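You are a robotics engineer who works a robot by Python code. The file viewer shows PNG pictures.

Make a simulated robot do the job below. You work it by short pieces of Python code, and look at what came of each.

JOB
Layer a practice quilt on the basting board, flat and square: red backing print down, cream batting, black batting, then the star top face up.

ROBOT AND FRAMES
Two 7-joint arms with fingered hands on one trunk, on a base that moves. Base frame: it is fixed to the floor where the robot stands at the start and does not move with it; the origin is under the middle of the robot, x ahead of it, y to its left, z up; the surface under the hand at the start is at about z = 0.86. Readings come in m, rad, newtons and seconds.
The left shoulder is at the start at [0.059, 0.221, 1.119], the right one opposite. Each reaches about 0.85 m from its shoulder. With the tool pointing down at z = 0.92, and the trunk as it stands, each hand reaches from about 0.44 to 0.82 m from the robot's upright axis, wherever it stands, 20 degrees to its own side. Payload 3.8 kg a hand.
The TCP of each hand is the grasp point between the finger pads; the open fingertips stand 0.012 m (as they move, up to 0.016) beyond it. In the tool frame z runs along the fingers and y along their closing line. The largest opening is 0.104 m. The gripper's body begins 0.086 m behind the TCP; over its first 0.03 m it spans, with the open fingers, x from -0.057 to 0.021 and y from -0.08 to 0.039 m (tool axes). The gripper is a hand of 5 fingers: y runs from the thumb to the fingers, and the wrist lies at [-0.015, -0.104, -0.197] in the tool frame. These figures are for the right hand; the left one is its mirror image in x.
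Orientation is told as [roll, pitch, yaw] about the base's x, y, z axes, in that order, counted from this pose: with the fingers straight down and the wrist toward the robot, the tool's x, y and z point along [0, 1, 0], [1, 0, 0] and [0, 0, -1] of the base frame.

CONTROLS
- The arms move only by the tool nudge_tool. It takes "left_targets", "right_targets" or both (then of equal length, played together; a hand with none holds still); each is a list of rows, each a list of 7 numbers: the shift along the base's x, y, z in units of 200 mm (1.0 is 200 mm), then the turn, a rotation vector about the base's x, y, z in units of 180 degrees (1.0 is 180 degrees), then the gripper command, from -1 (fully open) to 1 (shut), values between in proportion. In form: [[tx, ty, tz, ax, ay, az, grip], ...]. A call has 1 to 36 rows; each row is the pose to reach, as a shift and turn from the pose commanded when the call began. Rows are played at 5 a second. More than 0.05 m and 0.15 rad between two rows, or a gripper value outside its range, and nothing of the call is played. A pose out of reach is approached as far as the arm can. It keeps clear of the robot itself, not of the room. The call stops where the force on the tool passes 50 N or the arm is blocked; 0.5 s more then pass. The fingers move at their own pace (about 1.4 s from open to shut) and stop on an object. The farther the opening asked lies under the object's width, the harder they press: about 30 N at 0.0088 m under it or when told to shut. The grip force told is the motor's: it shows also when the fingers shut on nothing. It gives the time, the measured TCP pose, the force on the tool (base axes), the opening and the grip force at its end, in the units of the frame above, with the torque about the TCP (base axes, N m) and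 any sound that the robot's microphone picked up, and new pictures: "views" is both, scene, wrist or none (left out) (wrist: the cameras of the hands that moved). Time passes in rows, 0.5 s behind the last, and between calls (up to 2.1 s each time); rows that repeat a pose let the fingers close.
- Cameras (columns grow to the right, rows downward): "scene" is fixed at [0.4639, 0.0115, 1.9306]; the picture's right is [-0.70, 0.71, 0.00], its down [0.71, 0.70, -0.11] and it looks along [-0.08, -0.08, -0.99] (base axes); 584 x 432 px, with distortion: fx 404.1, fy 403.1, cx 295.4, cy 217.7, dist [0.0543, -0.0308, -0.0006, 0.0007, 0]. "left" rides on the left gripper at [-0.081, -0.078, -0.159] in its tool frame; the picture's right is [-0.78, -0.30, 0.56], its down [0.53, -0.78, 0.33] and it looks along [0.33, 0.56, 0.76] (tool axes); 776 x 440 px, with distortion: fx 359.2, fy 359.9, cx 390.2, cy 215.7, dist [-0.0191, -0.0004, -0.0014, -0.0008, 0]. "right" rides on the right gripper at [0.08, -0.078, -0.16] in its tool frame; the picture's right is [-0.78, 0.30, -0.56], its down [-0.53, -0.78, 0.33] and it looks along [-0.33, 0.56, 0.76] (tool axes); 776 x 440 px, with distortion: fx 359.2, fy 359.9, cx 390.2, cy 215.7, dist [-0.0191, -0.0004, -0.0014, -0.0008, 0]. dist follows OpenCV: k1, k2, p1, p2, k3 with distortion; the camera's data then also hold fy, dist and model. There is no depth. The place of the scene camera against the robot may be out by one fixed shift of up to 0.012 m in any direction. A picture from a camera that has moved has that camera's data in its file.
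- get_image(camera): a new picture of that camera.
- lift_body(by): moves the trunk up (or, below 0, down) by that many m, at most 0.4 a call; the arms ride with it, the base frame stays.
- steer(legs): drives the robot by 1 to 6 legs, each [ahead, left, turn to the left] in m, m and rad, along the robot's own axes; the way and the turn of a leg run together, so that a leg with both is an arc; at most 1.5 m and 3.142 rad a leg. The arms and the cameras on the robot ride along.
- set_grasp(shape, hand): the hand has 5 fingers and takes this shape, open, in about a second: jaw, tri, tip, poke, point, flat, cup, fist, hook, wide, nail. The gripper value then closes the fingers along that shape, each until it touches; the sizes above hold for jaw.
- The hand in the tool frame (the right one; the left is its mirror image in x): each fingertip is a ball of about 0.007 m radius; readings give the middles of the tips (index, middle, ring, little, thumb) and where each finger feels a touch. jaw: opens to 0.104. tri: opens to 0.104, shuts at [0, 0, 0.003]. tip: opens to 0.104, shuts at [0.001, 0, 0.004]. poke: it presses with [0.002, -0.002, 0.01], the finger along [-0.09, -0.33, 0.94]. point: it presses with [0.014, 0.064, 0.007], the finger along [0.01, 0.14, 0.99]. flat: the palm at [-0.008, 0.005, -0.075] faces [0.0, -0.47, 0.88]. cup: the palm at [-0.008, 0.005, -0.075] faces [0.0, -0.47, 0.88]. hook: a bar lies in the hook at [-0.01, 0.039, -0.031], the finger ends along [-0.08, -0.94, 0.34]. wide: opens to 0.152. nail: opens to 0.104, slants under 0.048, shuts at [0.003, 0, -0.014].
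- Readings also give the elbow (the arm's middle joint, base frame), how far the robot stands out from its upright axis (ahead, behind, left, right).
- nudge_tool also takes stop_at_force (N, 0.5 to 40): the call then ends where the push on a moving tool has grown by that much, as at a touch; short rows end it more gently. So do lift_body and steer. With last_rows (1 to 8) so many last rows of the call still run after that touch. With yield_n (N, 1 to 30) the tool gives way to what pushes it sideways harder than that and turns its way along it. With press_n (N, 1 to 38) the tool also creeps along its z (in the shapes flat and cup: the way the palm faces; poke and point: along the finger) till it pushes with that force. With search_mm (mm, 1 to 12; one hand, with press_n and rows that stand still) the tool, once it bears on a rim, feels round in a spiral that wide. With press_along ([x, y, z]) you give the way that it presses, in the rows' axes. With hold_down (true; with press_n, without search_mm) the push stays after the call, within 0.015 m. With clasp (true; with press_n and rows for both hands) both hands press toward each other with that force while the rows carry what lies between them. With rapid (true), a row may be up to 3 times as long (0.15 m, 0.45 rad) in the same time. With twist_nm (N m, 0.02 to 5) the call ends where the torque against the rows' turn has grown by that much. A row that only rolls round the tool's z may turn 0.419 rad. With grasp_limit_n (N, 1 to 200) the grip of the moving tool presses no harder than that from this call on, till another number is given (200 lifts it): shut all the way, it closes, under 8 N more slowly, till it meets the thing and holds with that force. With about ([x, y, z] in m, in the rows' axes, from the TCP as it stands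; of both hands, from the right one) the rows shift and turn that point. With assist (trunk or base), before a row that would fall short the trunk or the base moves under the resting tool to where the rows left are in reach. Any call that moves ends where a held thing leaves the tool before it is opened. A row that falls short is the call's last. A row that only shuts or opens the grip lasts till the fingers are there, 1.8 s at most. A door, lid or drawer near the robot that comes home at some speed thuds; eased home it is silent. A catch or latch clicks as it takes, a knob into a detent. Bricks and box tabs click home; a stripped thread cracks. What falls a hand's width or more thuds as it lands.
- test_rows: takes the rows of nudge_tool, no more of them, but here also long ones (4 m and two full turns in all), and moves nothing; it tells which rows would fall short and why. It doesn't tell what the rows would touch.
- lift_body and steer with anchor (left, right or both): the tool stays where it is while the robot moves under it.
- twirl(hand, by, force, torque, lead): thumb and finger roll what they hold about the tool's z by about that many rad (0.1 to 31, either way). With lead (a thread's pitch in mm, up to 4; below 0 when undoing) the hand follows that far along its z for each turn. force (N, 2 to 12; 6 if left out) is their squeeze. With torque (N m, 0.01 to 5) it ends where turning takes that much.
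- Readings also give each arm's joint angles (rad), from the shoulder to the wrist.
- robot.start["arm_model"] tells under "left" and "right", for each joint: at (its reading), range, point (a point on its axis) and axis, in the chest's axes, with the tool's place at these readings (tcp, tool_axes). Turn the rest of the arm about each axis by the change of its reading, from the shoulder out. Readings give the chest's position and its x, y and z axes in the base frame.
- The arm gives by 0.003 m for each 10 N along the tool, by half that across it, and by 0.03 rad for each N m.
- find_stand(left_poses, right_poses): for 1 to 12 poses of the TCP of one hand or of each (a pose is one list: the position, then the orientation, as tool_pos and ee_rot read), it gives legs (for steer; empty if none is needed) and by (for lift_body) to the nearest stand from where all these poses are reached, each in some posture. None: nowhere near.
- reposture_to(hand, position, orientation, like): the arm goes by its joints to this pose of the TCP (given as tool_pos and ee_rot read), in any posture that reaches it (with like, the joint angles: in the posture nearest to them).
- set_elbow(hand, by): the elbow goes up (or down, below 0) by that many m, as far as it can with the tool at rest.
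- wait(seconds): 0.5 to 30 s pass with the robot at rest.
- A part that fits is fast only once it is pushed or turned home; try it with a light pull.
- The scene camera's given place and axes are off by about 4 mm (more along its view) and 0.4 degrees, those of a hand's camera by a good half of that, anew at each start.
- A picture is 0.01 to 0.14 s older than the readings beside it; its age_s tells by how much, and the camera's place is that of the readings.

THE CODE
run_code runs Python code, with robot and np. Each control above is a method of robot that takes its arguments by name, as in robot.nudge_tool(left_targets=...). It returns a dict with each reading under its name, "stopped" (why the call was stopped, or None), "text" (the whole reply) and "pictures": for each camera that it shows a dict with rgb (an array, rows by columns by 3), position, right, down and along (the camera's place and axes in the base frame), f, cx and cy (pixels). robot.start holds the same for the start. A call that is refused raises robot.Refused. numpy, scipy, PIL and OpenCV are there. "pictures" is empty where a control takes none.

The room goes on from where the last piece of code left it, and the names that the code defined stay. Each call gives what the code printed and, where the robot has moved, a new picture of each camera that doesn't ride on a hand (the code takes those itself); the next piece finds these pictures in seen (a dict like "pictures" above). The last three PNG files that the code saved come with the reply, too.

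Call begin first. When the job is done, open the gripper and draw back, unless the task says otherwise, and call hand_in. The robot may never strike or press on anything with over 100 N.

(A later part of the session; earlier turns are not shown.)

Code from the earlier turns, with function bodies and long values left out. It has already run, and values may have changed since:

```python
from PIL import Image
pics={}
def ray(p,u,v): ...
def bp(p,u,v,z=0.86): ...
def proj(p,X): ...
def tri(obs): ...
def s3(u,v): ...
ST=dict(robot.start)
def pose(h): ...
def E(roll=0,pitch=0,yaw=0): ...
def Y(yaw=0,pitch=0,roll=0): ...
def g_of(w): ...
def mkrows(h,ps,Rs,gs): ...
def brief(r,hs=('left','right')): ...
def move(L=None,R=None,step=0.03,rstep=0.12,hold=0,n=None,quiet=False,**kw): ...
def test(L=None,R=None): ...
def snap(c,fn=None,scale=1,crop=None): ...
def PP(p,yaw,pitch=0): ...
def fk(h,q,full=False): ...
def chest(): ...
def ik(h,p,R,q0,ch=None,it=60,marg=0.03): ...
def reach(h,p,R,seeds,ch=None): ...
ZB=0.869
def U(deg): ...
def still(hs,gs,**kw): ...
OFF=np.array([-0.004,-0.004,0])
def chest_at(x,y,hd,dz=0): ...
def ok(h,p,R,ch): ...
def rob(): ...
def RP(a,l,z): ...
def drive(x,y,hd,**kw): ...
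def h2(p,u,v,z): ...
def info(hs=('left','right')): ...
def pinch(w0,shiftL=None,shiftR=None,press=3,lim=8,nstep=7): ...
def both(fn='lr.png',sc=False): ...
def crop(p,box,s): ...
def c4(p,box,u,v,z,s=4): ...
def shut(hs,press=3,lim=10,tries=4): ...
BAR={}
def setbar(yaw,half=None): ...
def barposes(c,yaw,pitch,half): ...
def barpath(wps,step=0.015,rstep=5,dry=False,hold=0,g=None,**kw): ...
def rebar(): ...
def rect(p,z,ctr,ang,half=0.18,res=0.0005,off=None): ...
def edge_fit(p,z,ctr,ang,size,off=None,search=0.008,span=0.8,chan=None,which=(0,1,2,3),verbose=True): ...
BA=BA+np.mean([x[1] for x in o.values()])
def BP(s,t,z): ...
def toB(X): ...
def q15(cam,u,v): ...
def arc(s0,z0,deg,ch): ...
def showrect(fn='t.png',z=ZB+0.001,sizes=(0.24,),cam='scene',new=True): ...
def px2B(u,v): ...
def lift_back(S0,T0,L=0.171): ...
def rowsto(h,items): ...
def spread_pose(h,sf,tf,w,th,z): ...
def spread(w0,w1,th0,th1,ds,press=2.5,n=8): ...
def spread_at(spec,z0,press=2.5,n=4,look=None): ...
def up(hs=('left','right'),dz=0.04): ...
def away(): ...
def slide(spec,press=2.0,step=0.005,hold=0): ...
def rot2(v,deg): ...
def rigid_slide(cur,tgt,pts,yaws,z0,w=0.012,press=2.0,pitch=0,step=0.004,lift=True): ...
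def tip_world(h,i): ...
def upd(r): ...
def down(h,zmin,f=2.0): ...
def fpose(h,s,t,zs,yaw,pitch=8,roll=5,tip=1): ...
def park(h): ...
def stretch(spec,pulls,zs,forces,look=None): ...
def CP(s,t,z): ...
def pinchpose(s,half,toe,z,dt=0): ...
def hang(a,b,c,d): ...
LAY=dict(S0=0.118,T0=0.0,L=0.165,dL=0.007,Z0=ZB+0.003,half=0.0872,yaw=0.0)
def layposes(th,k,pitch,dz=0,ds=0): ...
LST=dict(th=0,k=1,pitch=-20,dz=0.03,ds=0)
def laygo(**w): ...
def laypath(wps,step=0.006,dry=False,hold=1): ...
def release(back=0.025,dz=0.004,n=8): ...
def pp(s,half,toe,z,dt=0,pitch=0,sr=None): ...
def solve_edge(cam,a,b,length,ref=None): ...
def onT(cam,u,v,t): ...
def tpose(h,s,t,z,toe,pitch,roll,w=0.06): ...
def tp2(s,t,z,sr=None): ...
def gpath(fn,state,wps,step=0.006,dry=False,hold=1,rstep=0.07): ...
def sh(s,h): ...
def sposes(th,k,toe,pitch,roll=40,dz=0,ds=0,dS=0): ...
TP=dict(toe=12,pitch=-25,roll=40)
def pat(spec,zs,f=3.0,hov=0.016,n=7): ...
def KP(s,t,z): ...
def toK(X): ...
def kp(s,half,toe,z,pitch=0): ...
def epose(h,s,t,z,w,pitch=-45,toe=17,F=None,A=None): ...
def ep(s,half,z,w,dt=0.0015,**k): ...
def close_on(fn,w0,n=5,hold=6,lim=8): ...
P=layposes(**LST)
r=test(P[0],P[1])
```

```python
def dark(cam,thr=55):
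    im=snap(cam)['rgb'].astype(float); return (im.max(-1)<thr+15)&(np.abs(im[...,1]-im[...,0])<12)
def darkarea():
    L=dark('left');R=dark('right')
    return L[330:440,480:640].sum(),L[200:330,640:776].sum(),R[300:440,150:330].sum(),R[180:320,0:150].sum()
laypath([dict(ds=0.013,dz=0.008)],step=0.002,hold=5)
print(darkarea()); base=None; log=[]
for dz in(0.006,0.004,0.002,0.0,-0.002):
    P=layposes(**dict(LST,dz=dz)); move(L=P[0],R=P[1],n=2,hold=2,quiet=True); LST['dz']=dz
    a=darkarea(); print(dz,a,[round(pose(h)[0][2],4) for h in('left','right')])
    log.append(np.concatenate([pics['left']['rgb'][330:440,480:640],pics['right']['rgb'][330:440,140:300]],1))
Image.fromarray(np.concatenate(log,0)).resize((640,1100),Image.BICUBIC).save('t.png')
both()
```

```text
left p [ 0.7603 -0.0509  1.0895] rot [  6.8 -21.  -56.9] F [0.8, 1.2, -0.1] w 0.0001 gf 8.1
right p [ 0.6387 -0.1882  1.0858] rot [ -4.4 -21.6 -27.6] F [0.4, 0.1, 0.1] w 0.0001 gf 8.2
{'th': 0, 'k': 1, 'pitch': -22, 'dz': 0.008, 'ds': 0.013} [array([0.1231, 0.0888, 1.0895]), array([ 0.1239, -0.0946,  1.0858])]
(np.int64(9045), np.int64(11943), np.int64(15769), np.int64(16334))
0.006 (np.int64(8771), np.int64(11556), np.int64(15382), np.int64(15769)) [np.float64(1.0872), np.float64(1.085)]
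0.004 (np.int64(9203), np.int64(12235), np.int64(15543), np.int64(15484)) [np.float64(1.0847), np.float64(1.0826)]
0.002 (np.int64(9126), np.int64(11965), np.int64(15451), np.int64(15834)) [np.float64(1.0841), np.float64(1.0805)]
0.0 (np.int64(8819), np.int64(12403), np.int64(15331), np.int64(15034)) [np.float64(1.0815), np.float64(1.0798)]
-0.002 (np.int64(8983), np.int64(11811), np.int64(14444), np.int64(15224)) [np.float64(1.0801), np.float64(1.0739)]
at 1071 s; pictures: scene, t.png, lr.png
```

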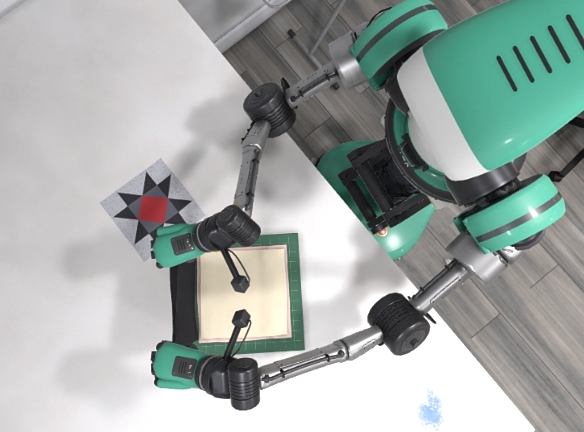

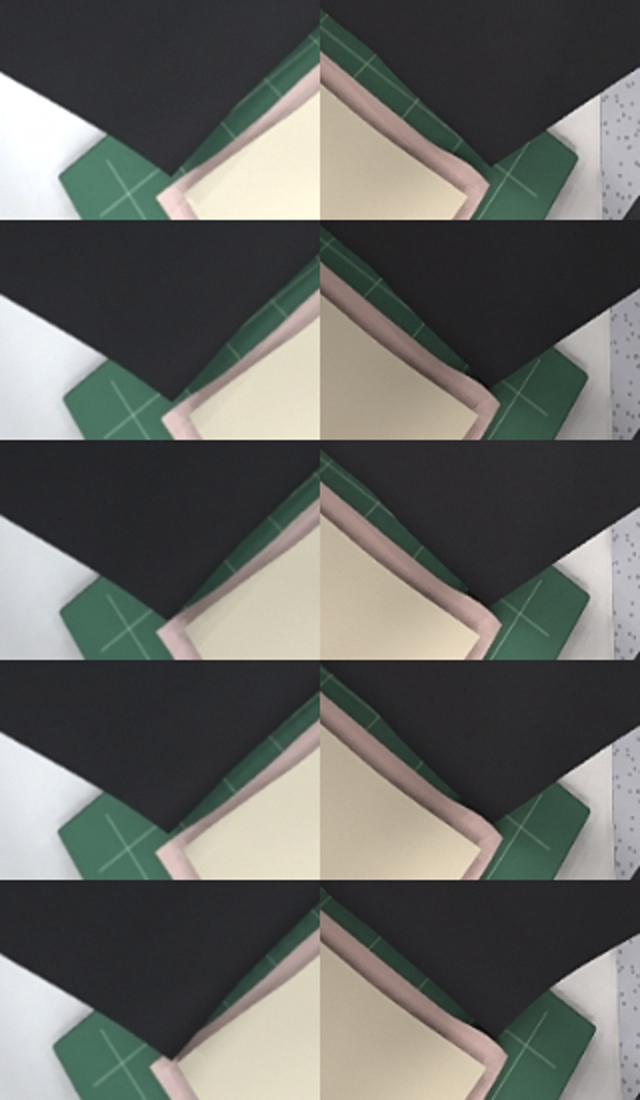

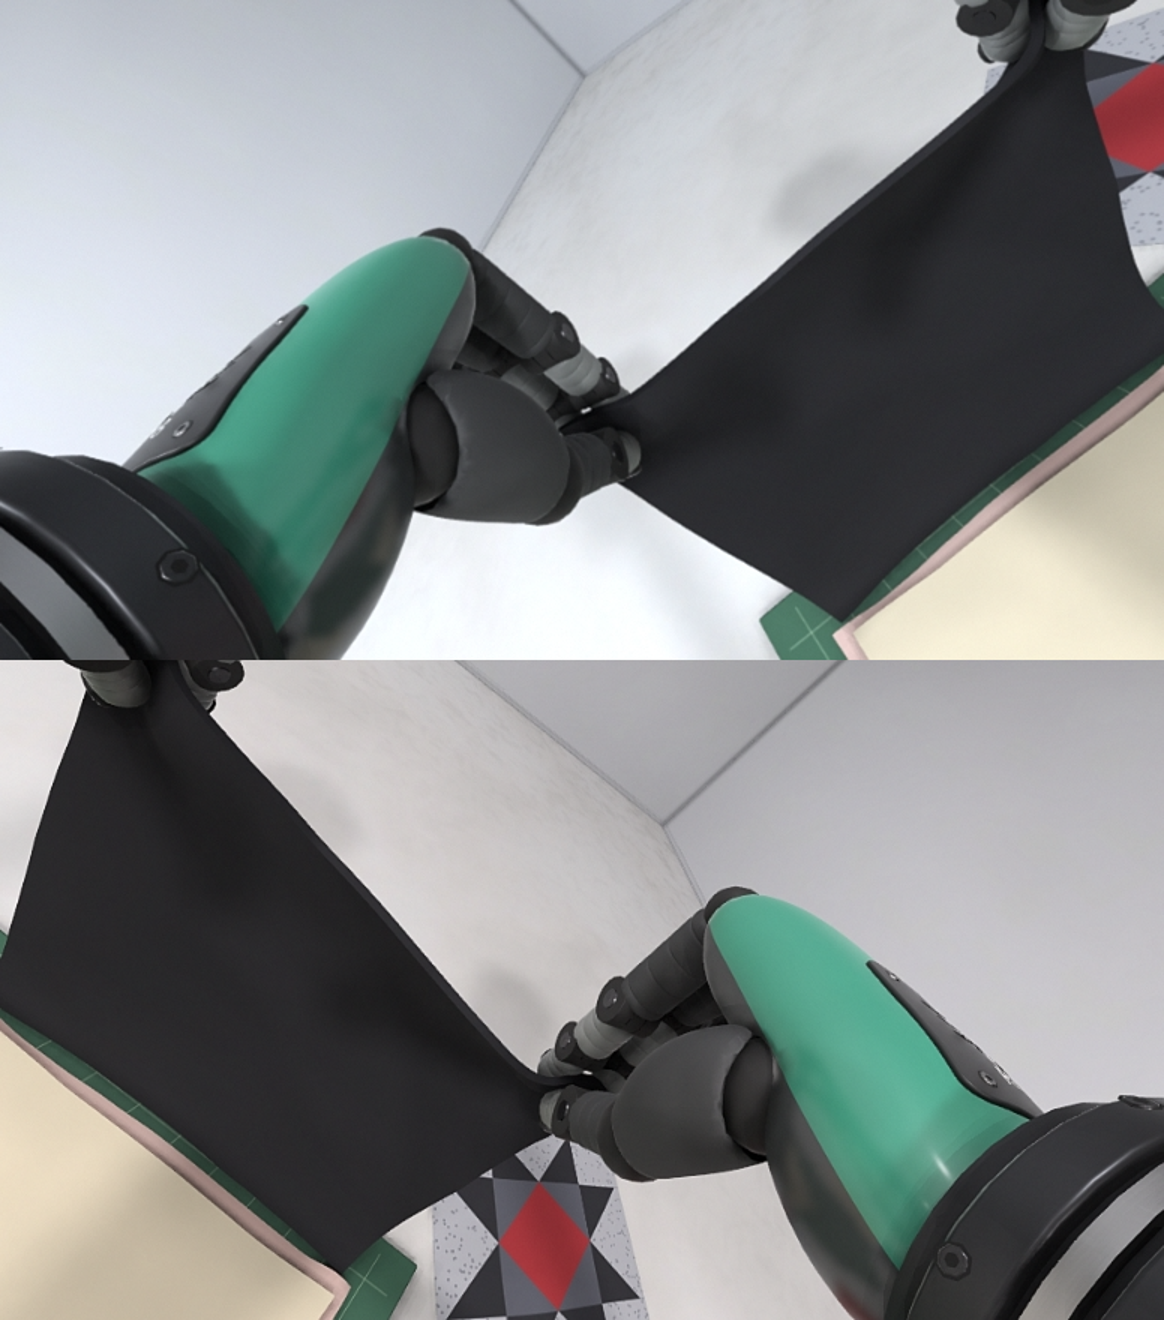

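```python
laypath([dict(dz=0.010)],step=0.002,hold=0)
LAY.update(dL=0.0,yaw=-1.5,T0=-0.001)
laypath([dict(dz=0.0101,ds=0.0105)],step=0.002,hold=8); robot.wait(seconds=1.5)
laypath([dict(dz=-0.001)],step=0.0015,hold=2)
both()
```

```text
left p [ 0.7613 -0.0508  1.0915] rot [  6.8 -21.4 -57.5] F [-0.6, 0.0, -0.5] w 0.0001 gf 8.0
right p [ 0.6373 -0.1906  1.0898] rot [ -4.4 -21.5 -27. ] F [0.1, -0.5, -0.4] w 0.0001 gf 8.4
{'th': 0, 'k': 1, 'pitch': -22, 'dz': 0.01, 'ds': 0.013} [array([0.1238, 0.0896, 1.0915]), array([ 0.1245, -0.0973,  1.0898])]
left p [ 0.7632 -0.049   1.0898] rot [  5.2 -21.1 -58.2] F [0.4, 0.9, -0.3] w 0.0001 gf 7.7
right p [ 0.6363 -0.1833  1.0907] rot [ -5.6 -21.2 -28.2] F [0.4, -0.5, -0.6] w 0.0001 gf 7.9
{'th': 0, 'k': 1, 'pitch': -22, 'dz': 0.0101, 'ds': 0.0105} [array([0.124 , 0.0922, 1.0898]), array([ 0.1189, -0.0925,  1.0907])]
left p [ 0.7613 -0.0512  1.0786] rot [  5.7 -21.  -58.4] F [-0.4, -0.2, 0.4] w 0.0001 gf 8.4
right p [ 0.6357 -0.1843  1.0793] rot [ -5.6 -21.2 -28.2] F [-0.5, 0.2, 0.1] w 0.0001 gf 8.2
{'th': 0, 'k': 1, 'pitch': -22, 'dz': -0.001, 'ds': 0.0105} [array([0.1241, 0.0893, 1.0786]), array([ 0.1191, -0.0937,  1.0793])]
at 1079 s; pictures: scene, lr.png
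```

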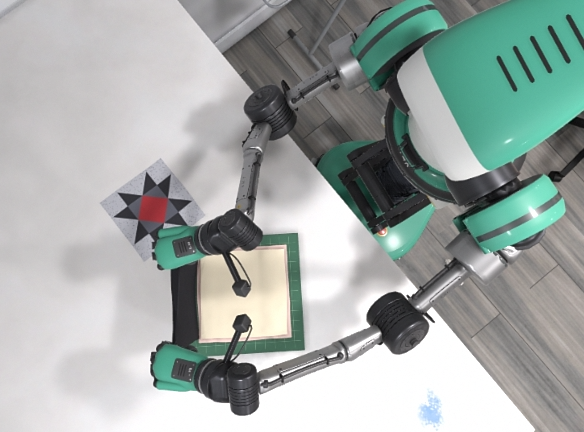

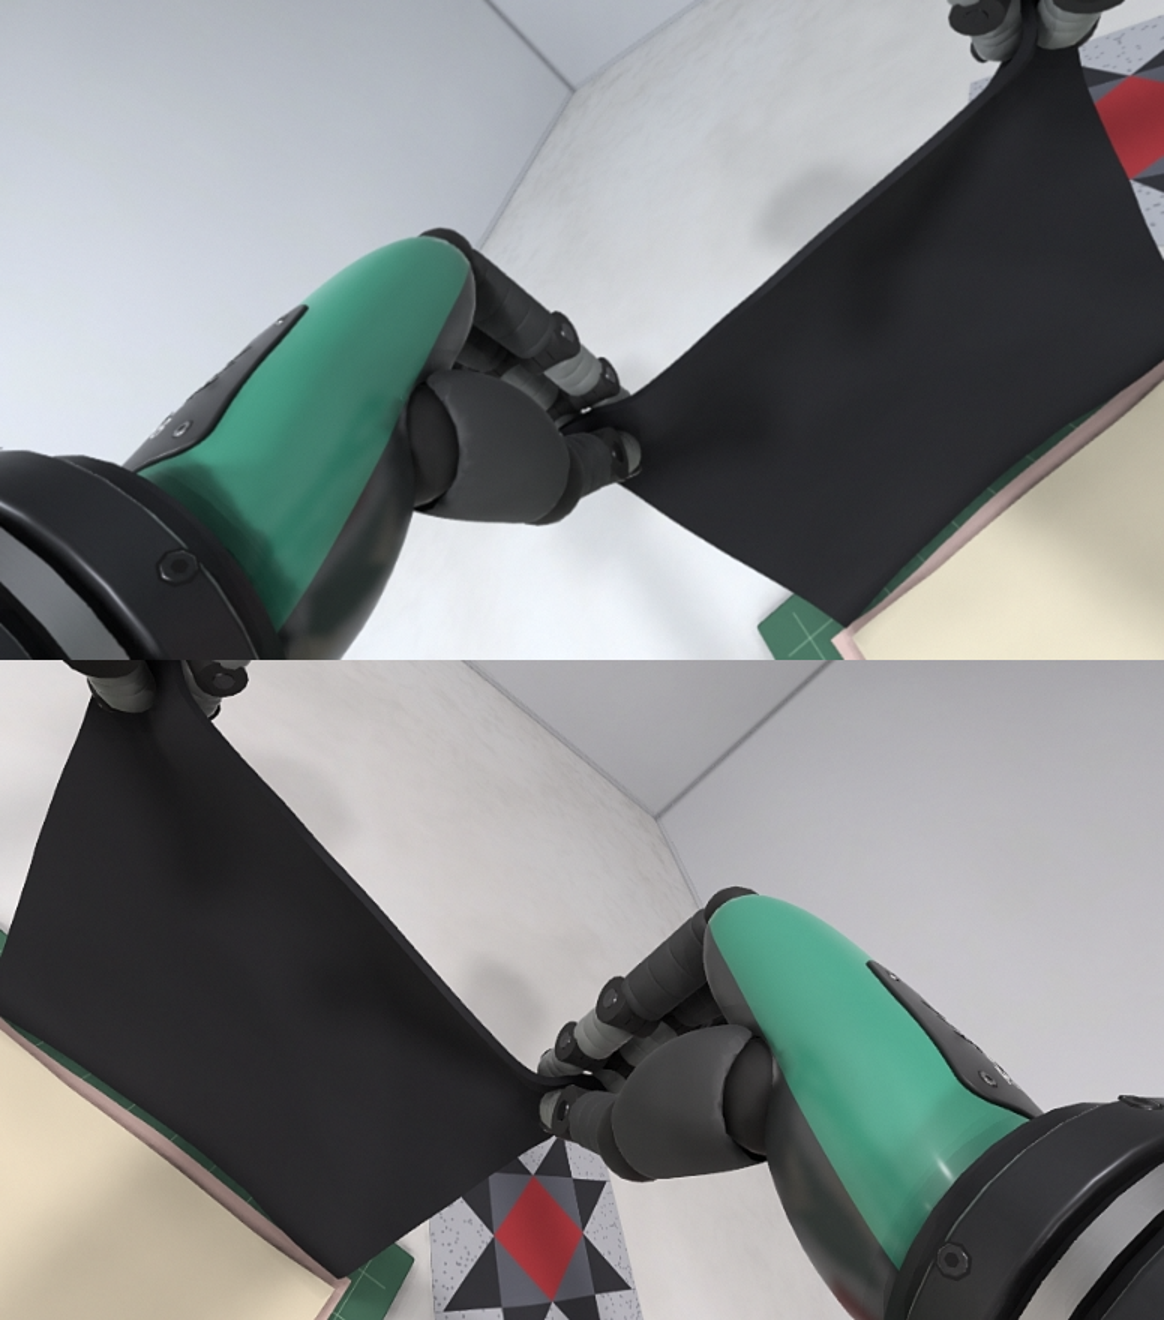

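```python
LST.update(dz=0,k=0.995)
laypath([dict(k=0.986),dict(ds=0.004,th=5,k=0.984)],step=0.003,hold=0)
LAY.update(yaw=-0.5)
laypath([dict(th=15,k=0.975)],step=0.003)
both()
```

```text
left p [ 0.7465 -0.0321  1.0774] rot [  5.4 -21.7 -58.2] F [-0.2, -1.0, -0.1] w 0.0001 gf 8.2
right p [ 0.6183 -0.1672  1.0748] rot [ -5.3 -21.3 -28.1] F [0.9, 1.4, -0.2] w 0.0001 gf 7.9
{'th': 5, 'k': 0.984, 'pitch': -22, 'dz': 0, 'ds': 0.004} [array([0.1003, 0.0937, 1.0774]), array([ 0.0947, -0.0925,  1.0748])]
left p [ 0.7178 -0.0101  1.0667] rot [  5.6 -21.2 -57.8] F [1.1, -0.5, 0.4] w 0.0001 gf 8.0
right p [ 0.5936 -0.1458  1.0701] rot [ -6.1 -21.8 -27.4] F [0.0, 0.2, 0.5] w 0.0001 gf 8.1
{'th': 15, 'k': 0.975, 'pitch': -22, 'dz': 0, 'ds': 0.004} [array([0.0642, 0.0909, 1.0667]), array([ 0.0621, -0.093 ,  1.0701])]
at 1084 s; pictures: scene, lr.png
```

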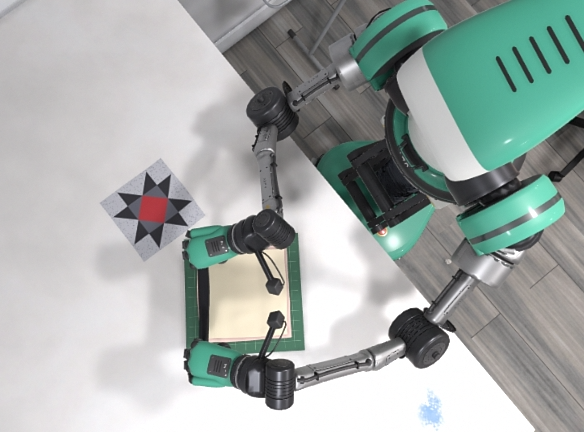

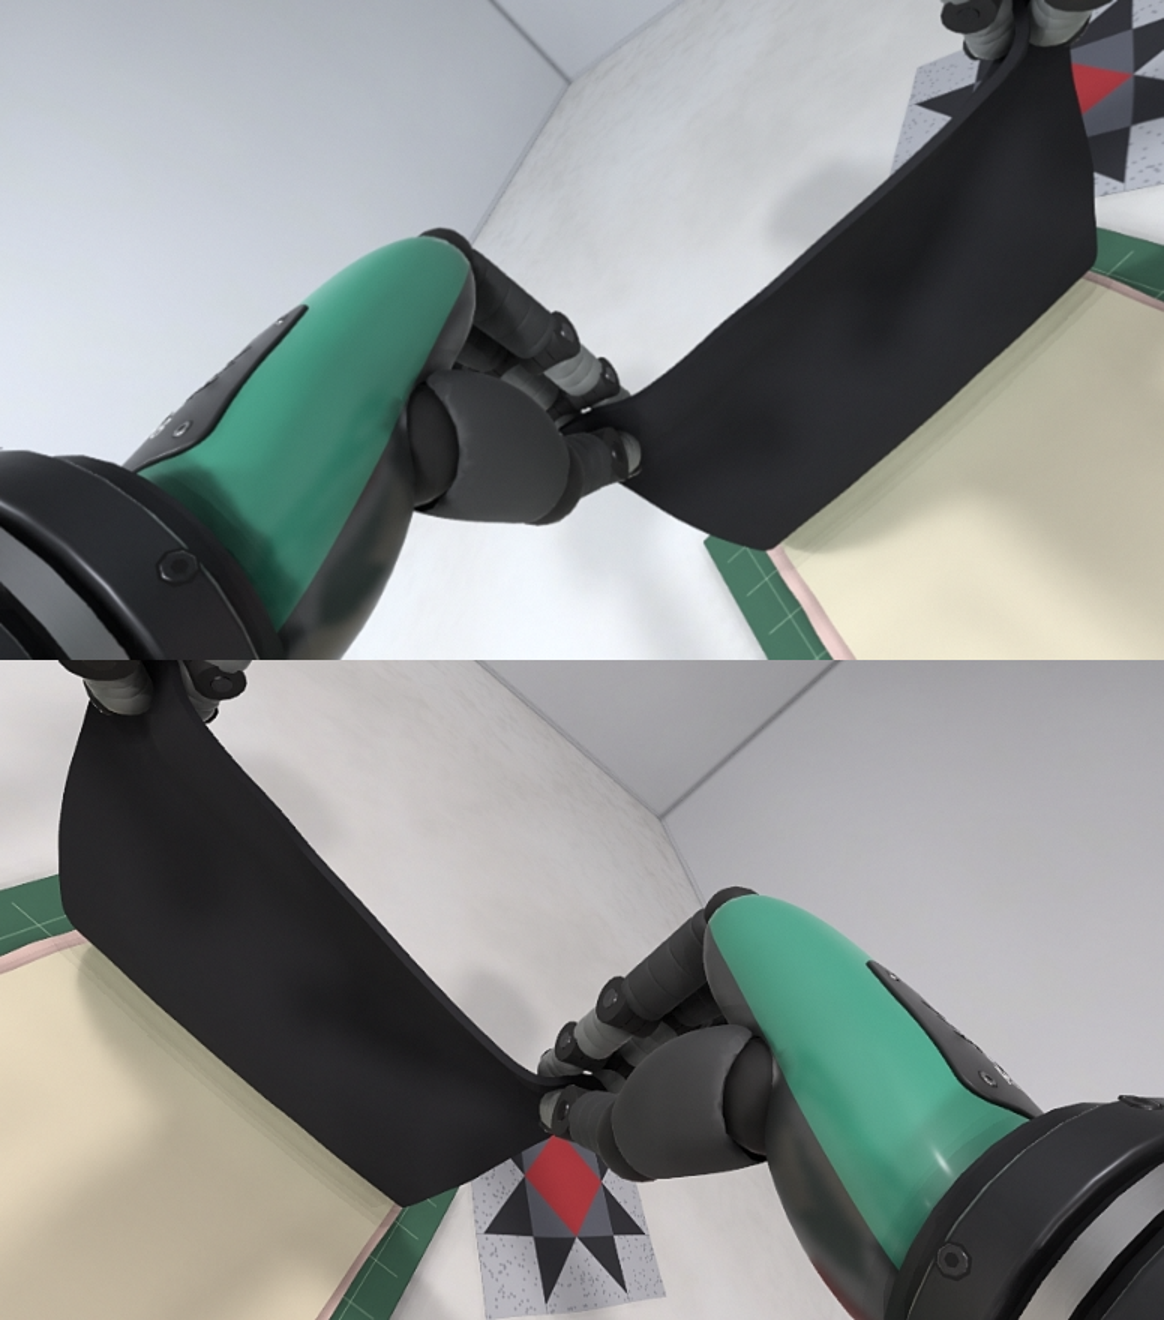

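```python
laypath([dict(th=30,k=0.93),dict(th=46,k=0.89,pitch=-25)],step=0.005)
showrect('t.png',z=ZB+0.007,sizes=(0.22,0.24));
```

```text
left p [0.6589 0.045  1.0019] rot [  6.6 -24.4 -57.4] F [-0.4, -0.7, -0.5] w 0.0001 gf 7.7
right p [ 0.5362 -0.0927  1.0006] rot [ -6.5 -23.7 -26.6] F [0.6, 0.7, 0.6] w 0.0001 gf 8.3
{'th': 46, 'k': 0.89, 'pitch': -25, 'dz': 0, 'ds': 0.004} [array([-0.0164,  0.0928,  1.0019]), array([-0.0161, -0.0917,  1.0006])]
at 1089 s; pictures: scene, t.png
```

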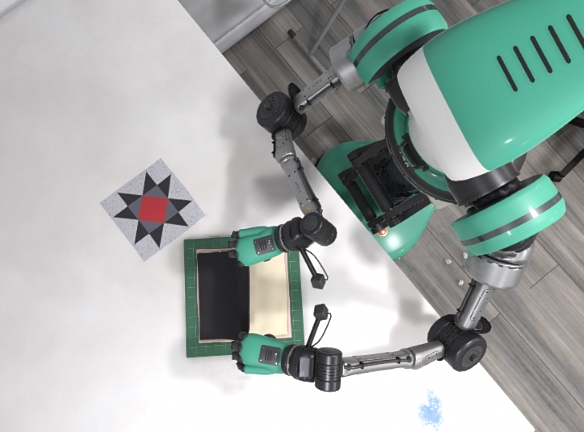

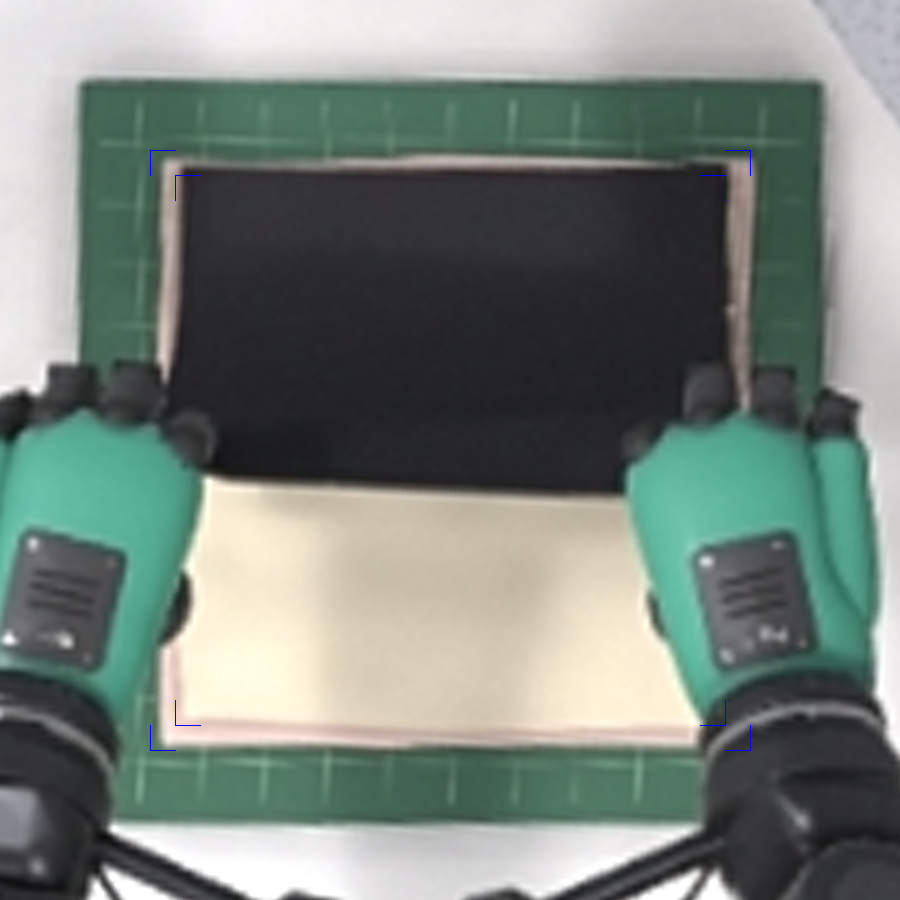

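```python
def lh(s,h): return dict(th=np.degrees(np.arctan2(LAY['S0']-s,h)),k=np.hypot(LAY['S0']-s,h)/LAY['L'],dz=0,ds=0)
LST.update(lh(0.115-0.205*0.89*np.sin(np.radians(46)),0.205*0.89*np.cos(np.radians(46))))
LAY.update(yaw=0.0,T0=-0.002)
laypath([dict(lh(-0.042,0.087),pitch=-28),dict(lh(-0.064,0.05),pitch=-30),lh(-0.075,0.032)],step=0.005)
showrect('t.png',z=ZB+0.007,sizes=(0.22,0.24));both();info()
```

```text
!! low elbow left [0.2561, 0.4401, 0.966]
!! low elbow right [0.2075, -0.2598, 0.9436]
left p [0.6134 0.0821 0.9068] rot [  8.1 -28.7 -57.9] F [0.2, -0.1, 0.2] w 0.0001 gf 7.8
right p [ 0.4894 -0.0557  0.9066] rot [ -7.8 -28.8 -26. ] F [0.6, -0.3, 0.1] w 0.0001 gf 8.1
{'th': np.float64(80.23822522495776), 'k': np.float64(0.9206469028947184), 'pitch': -30, 'dz': 0, 'ds': 0} [array([-0.075 ,  0.0901,  0.9068]), array([-0.0757, -0.0952,  0.9066])]
left w 0.0001 gf 7.8 idx [-0.0072, 0.0059, 0.0051] mid [0.0123, 0.0016, 0.0044] th [-0.0017, -0.0097, 0.0039] elb [0.2561, 0.4401, 0.966]
right w 0.0001 gf 8.1 idx [0.0081, 0.0034, 0.0045] mid [-0.0106, 0.0015, 0.0037] th [0.0, -0.01, 0.0041] elb [0.2075, -0.2598, 0.9436]
at 1094 s; pictures: scene, t.png, lr.png
```

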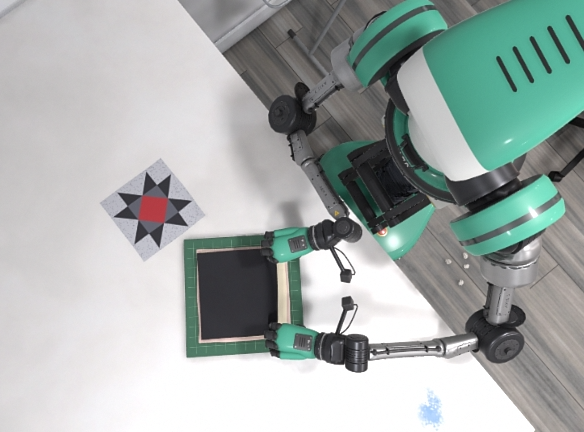

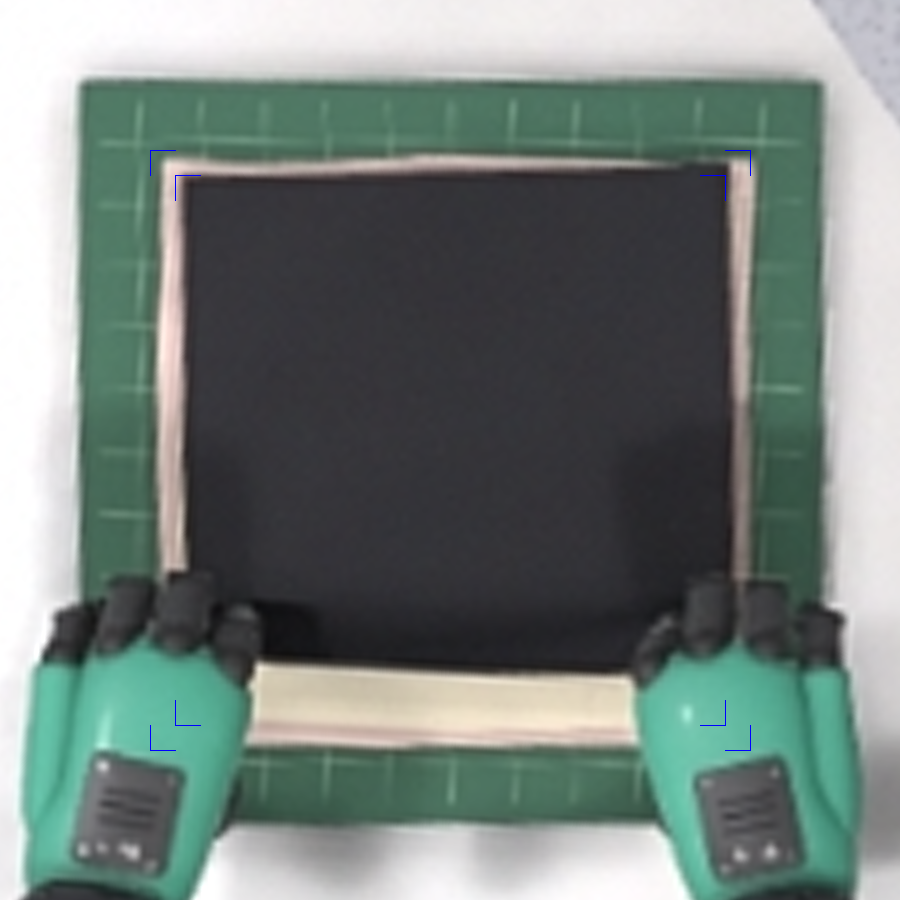

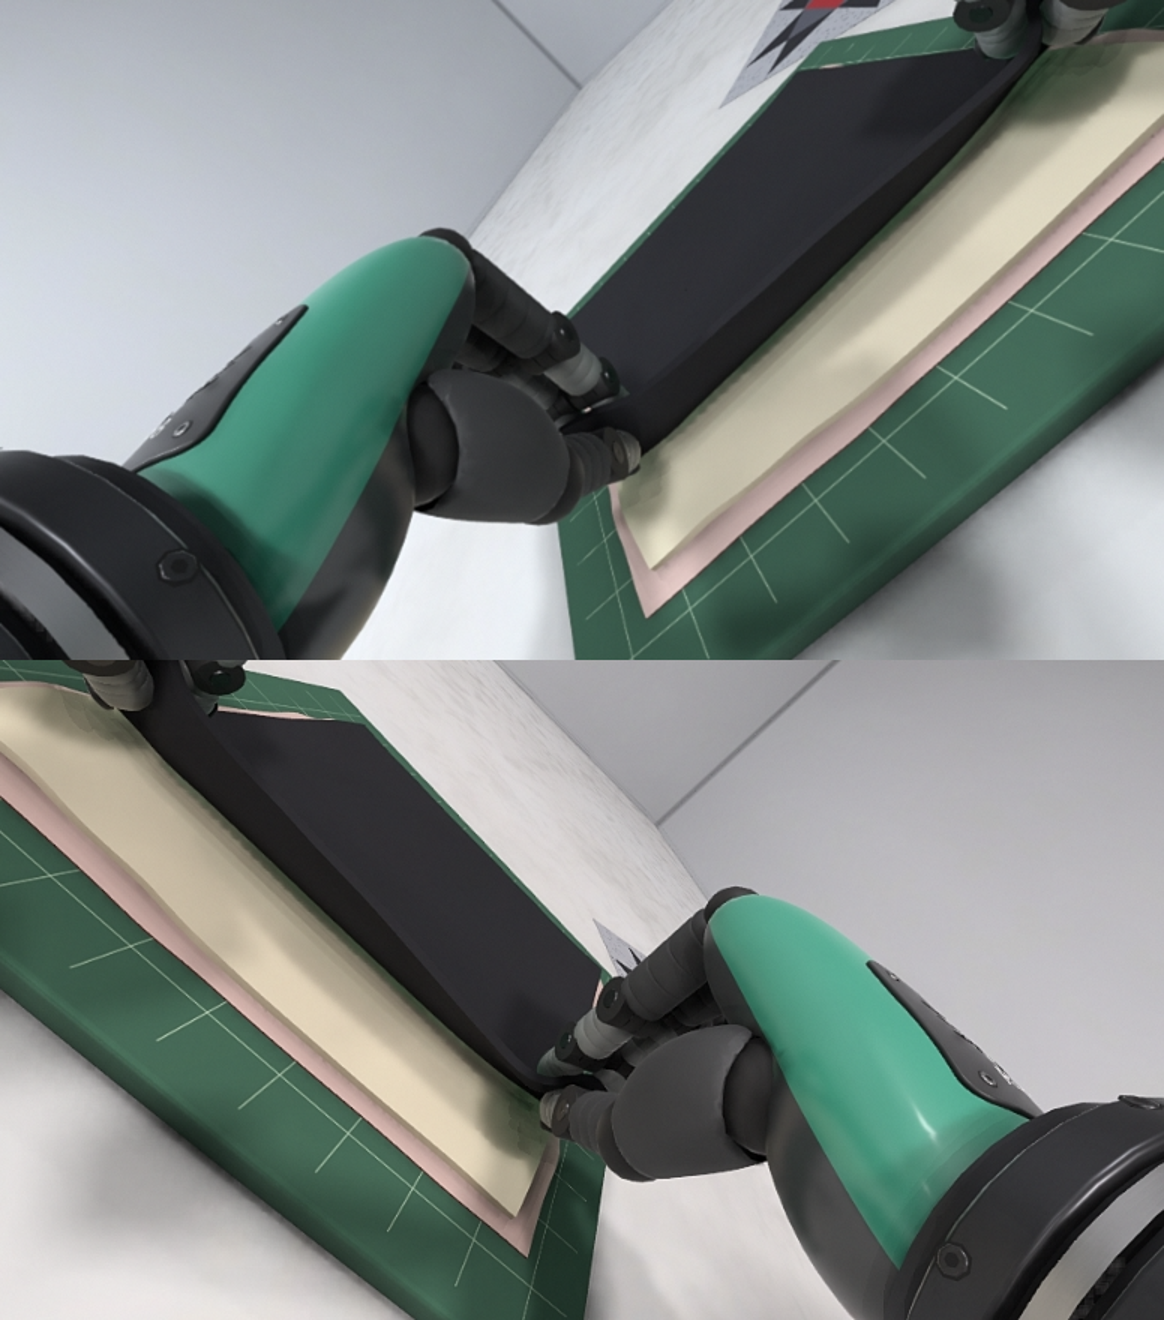

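```python
for h in('right','left'):
    r=upd(robot.set_elbow(hand=h,by=0.08)); print(h,r['stopped'],ST[h+'_elbow'],toB(pose(h)[0]))
move(L=(BP(-0.075,0.0915,0.907),None),R=(BP(-0.0815,-0.0935,0.907),None),step=0.001,hold=1)
print([toB(pose(h)[0]) for h in('left','right')])
showrect('t.png',z=ZB+0.007,sizes=(0.22,0.24));
```

```text
!! low elbow left [0.2561, 0.4401, 0.966]
right None [0.2446, -0.2816, 1.0218] [-0.0754 -0.0957  0.9069]
left None [0.2763, 0.4739, 1.0472] [-0.075   0.0899  0.9065]
left p [0.6151 0.0823 0.9072] rot [  8.1 -28.7 -57.9] F [-0.1, -0.7, -0.1] w 0.0001 gf 8.0
right p [ 0.4868 -0.0513  0.9073] rot [ -7.8 -29.2 -25.8] F [0.7, 0.3, -0.8] w 0.0001 gf 8.2
[array([-0.0739,  0.0914,  0.9072]), array([-0.0805, -0.0937,  0.9073])]
at 1098 s; pictures: scene, t.png
```

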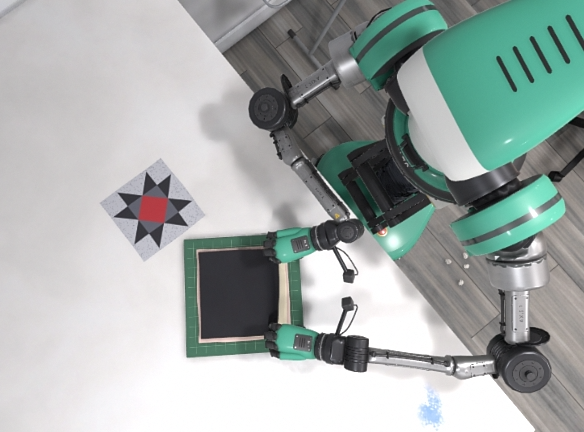

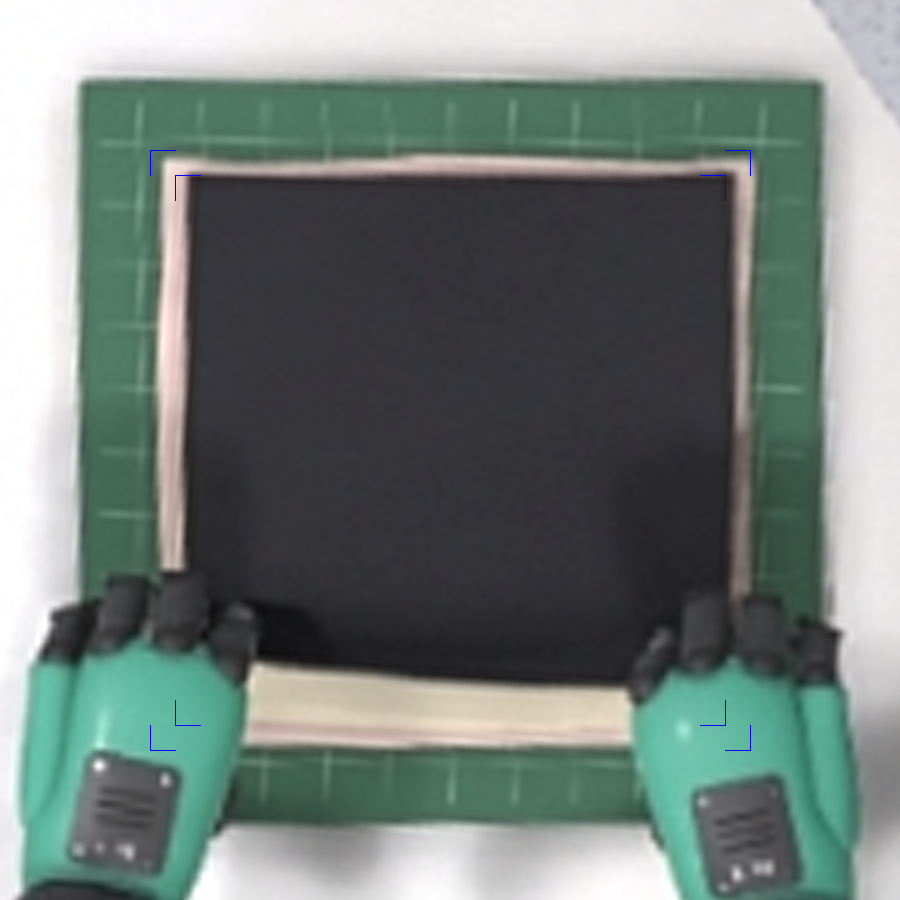

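```python
print([toB(tip_world(h,4)) for h in('left','right')])
def bep(s,half,z,w,dt=-0.001,sr=None,**k):
    return dict(L=epose('left',s,dt+half,z,w,F=BP,A=BA,**k)+(g_of(w) if w>0 else 1.0,),R=epose('right',s if sr is None else sr,dt-half,z,w,F=BP,A=BA,**k)+(g_of(w) if w>0 else 1.0,))
move(**bep(-0.100,0.098,0.896,0.035,sr=-0.104,pitch=-30,toe=15),n=3,hold=2)
both('lr0.png')
move(**bep(-0.145,0.10,0.897,0.035,pitch=-30,toe=15),step=0.006,hold=1,quiet=True)
move(**bep(-0.16,0.13,0.94,0.035,pitch=-25,toe=15),quiet=True)
move(L=tpose('left',-0.095,0.17,0.92,w=0.035,**TP),R=tpose('right',-0.095,-0.17,0.92,w=0.035,**TP),rstep=0.08,quiet=True)
showrect('t.png',z=ZB+0.007,sizes=(0.22,0.24));both()
```

```text
[array([-0.0805,  0.0921,  0.8989]), array([-0.0869, -0.0961,  0.8989])]
left p [0.6093 0.0867 0.9111] rot [  8.3 -29.2 -58.8] F [0.1, 0.5, -0.2] w 0.0357 gf 0.0
right p [ 0.4836 -0.0469  0.9115] rot [ -8.4 -28.9 -24.6] F [-0.4, 0.9, 0.8] w 0.0341 gf 0.1
!! wrist near flip left [0.841, 1.386, -0.929, 2.051, 1.363, -0.278, -0.171]
at 1105 s; pictures: scene, lr0.png, t.png, lr.png
```

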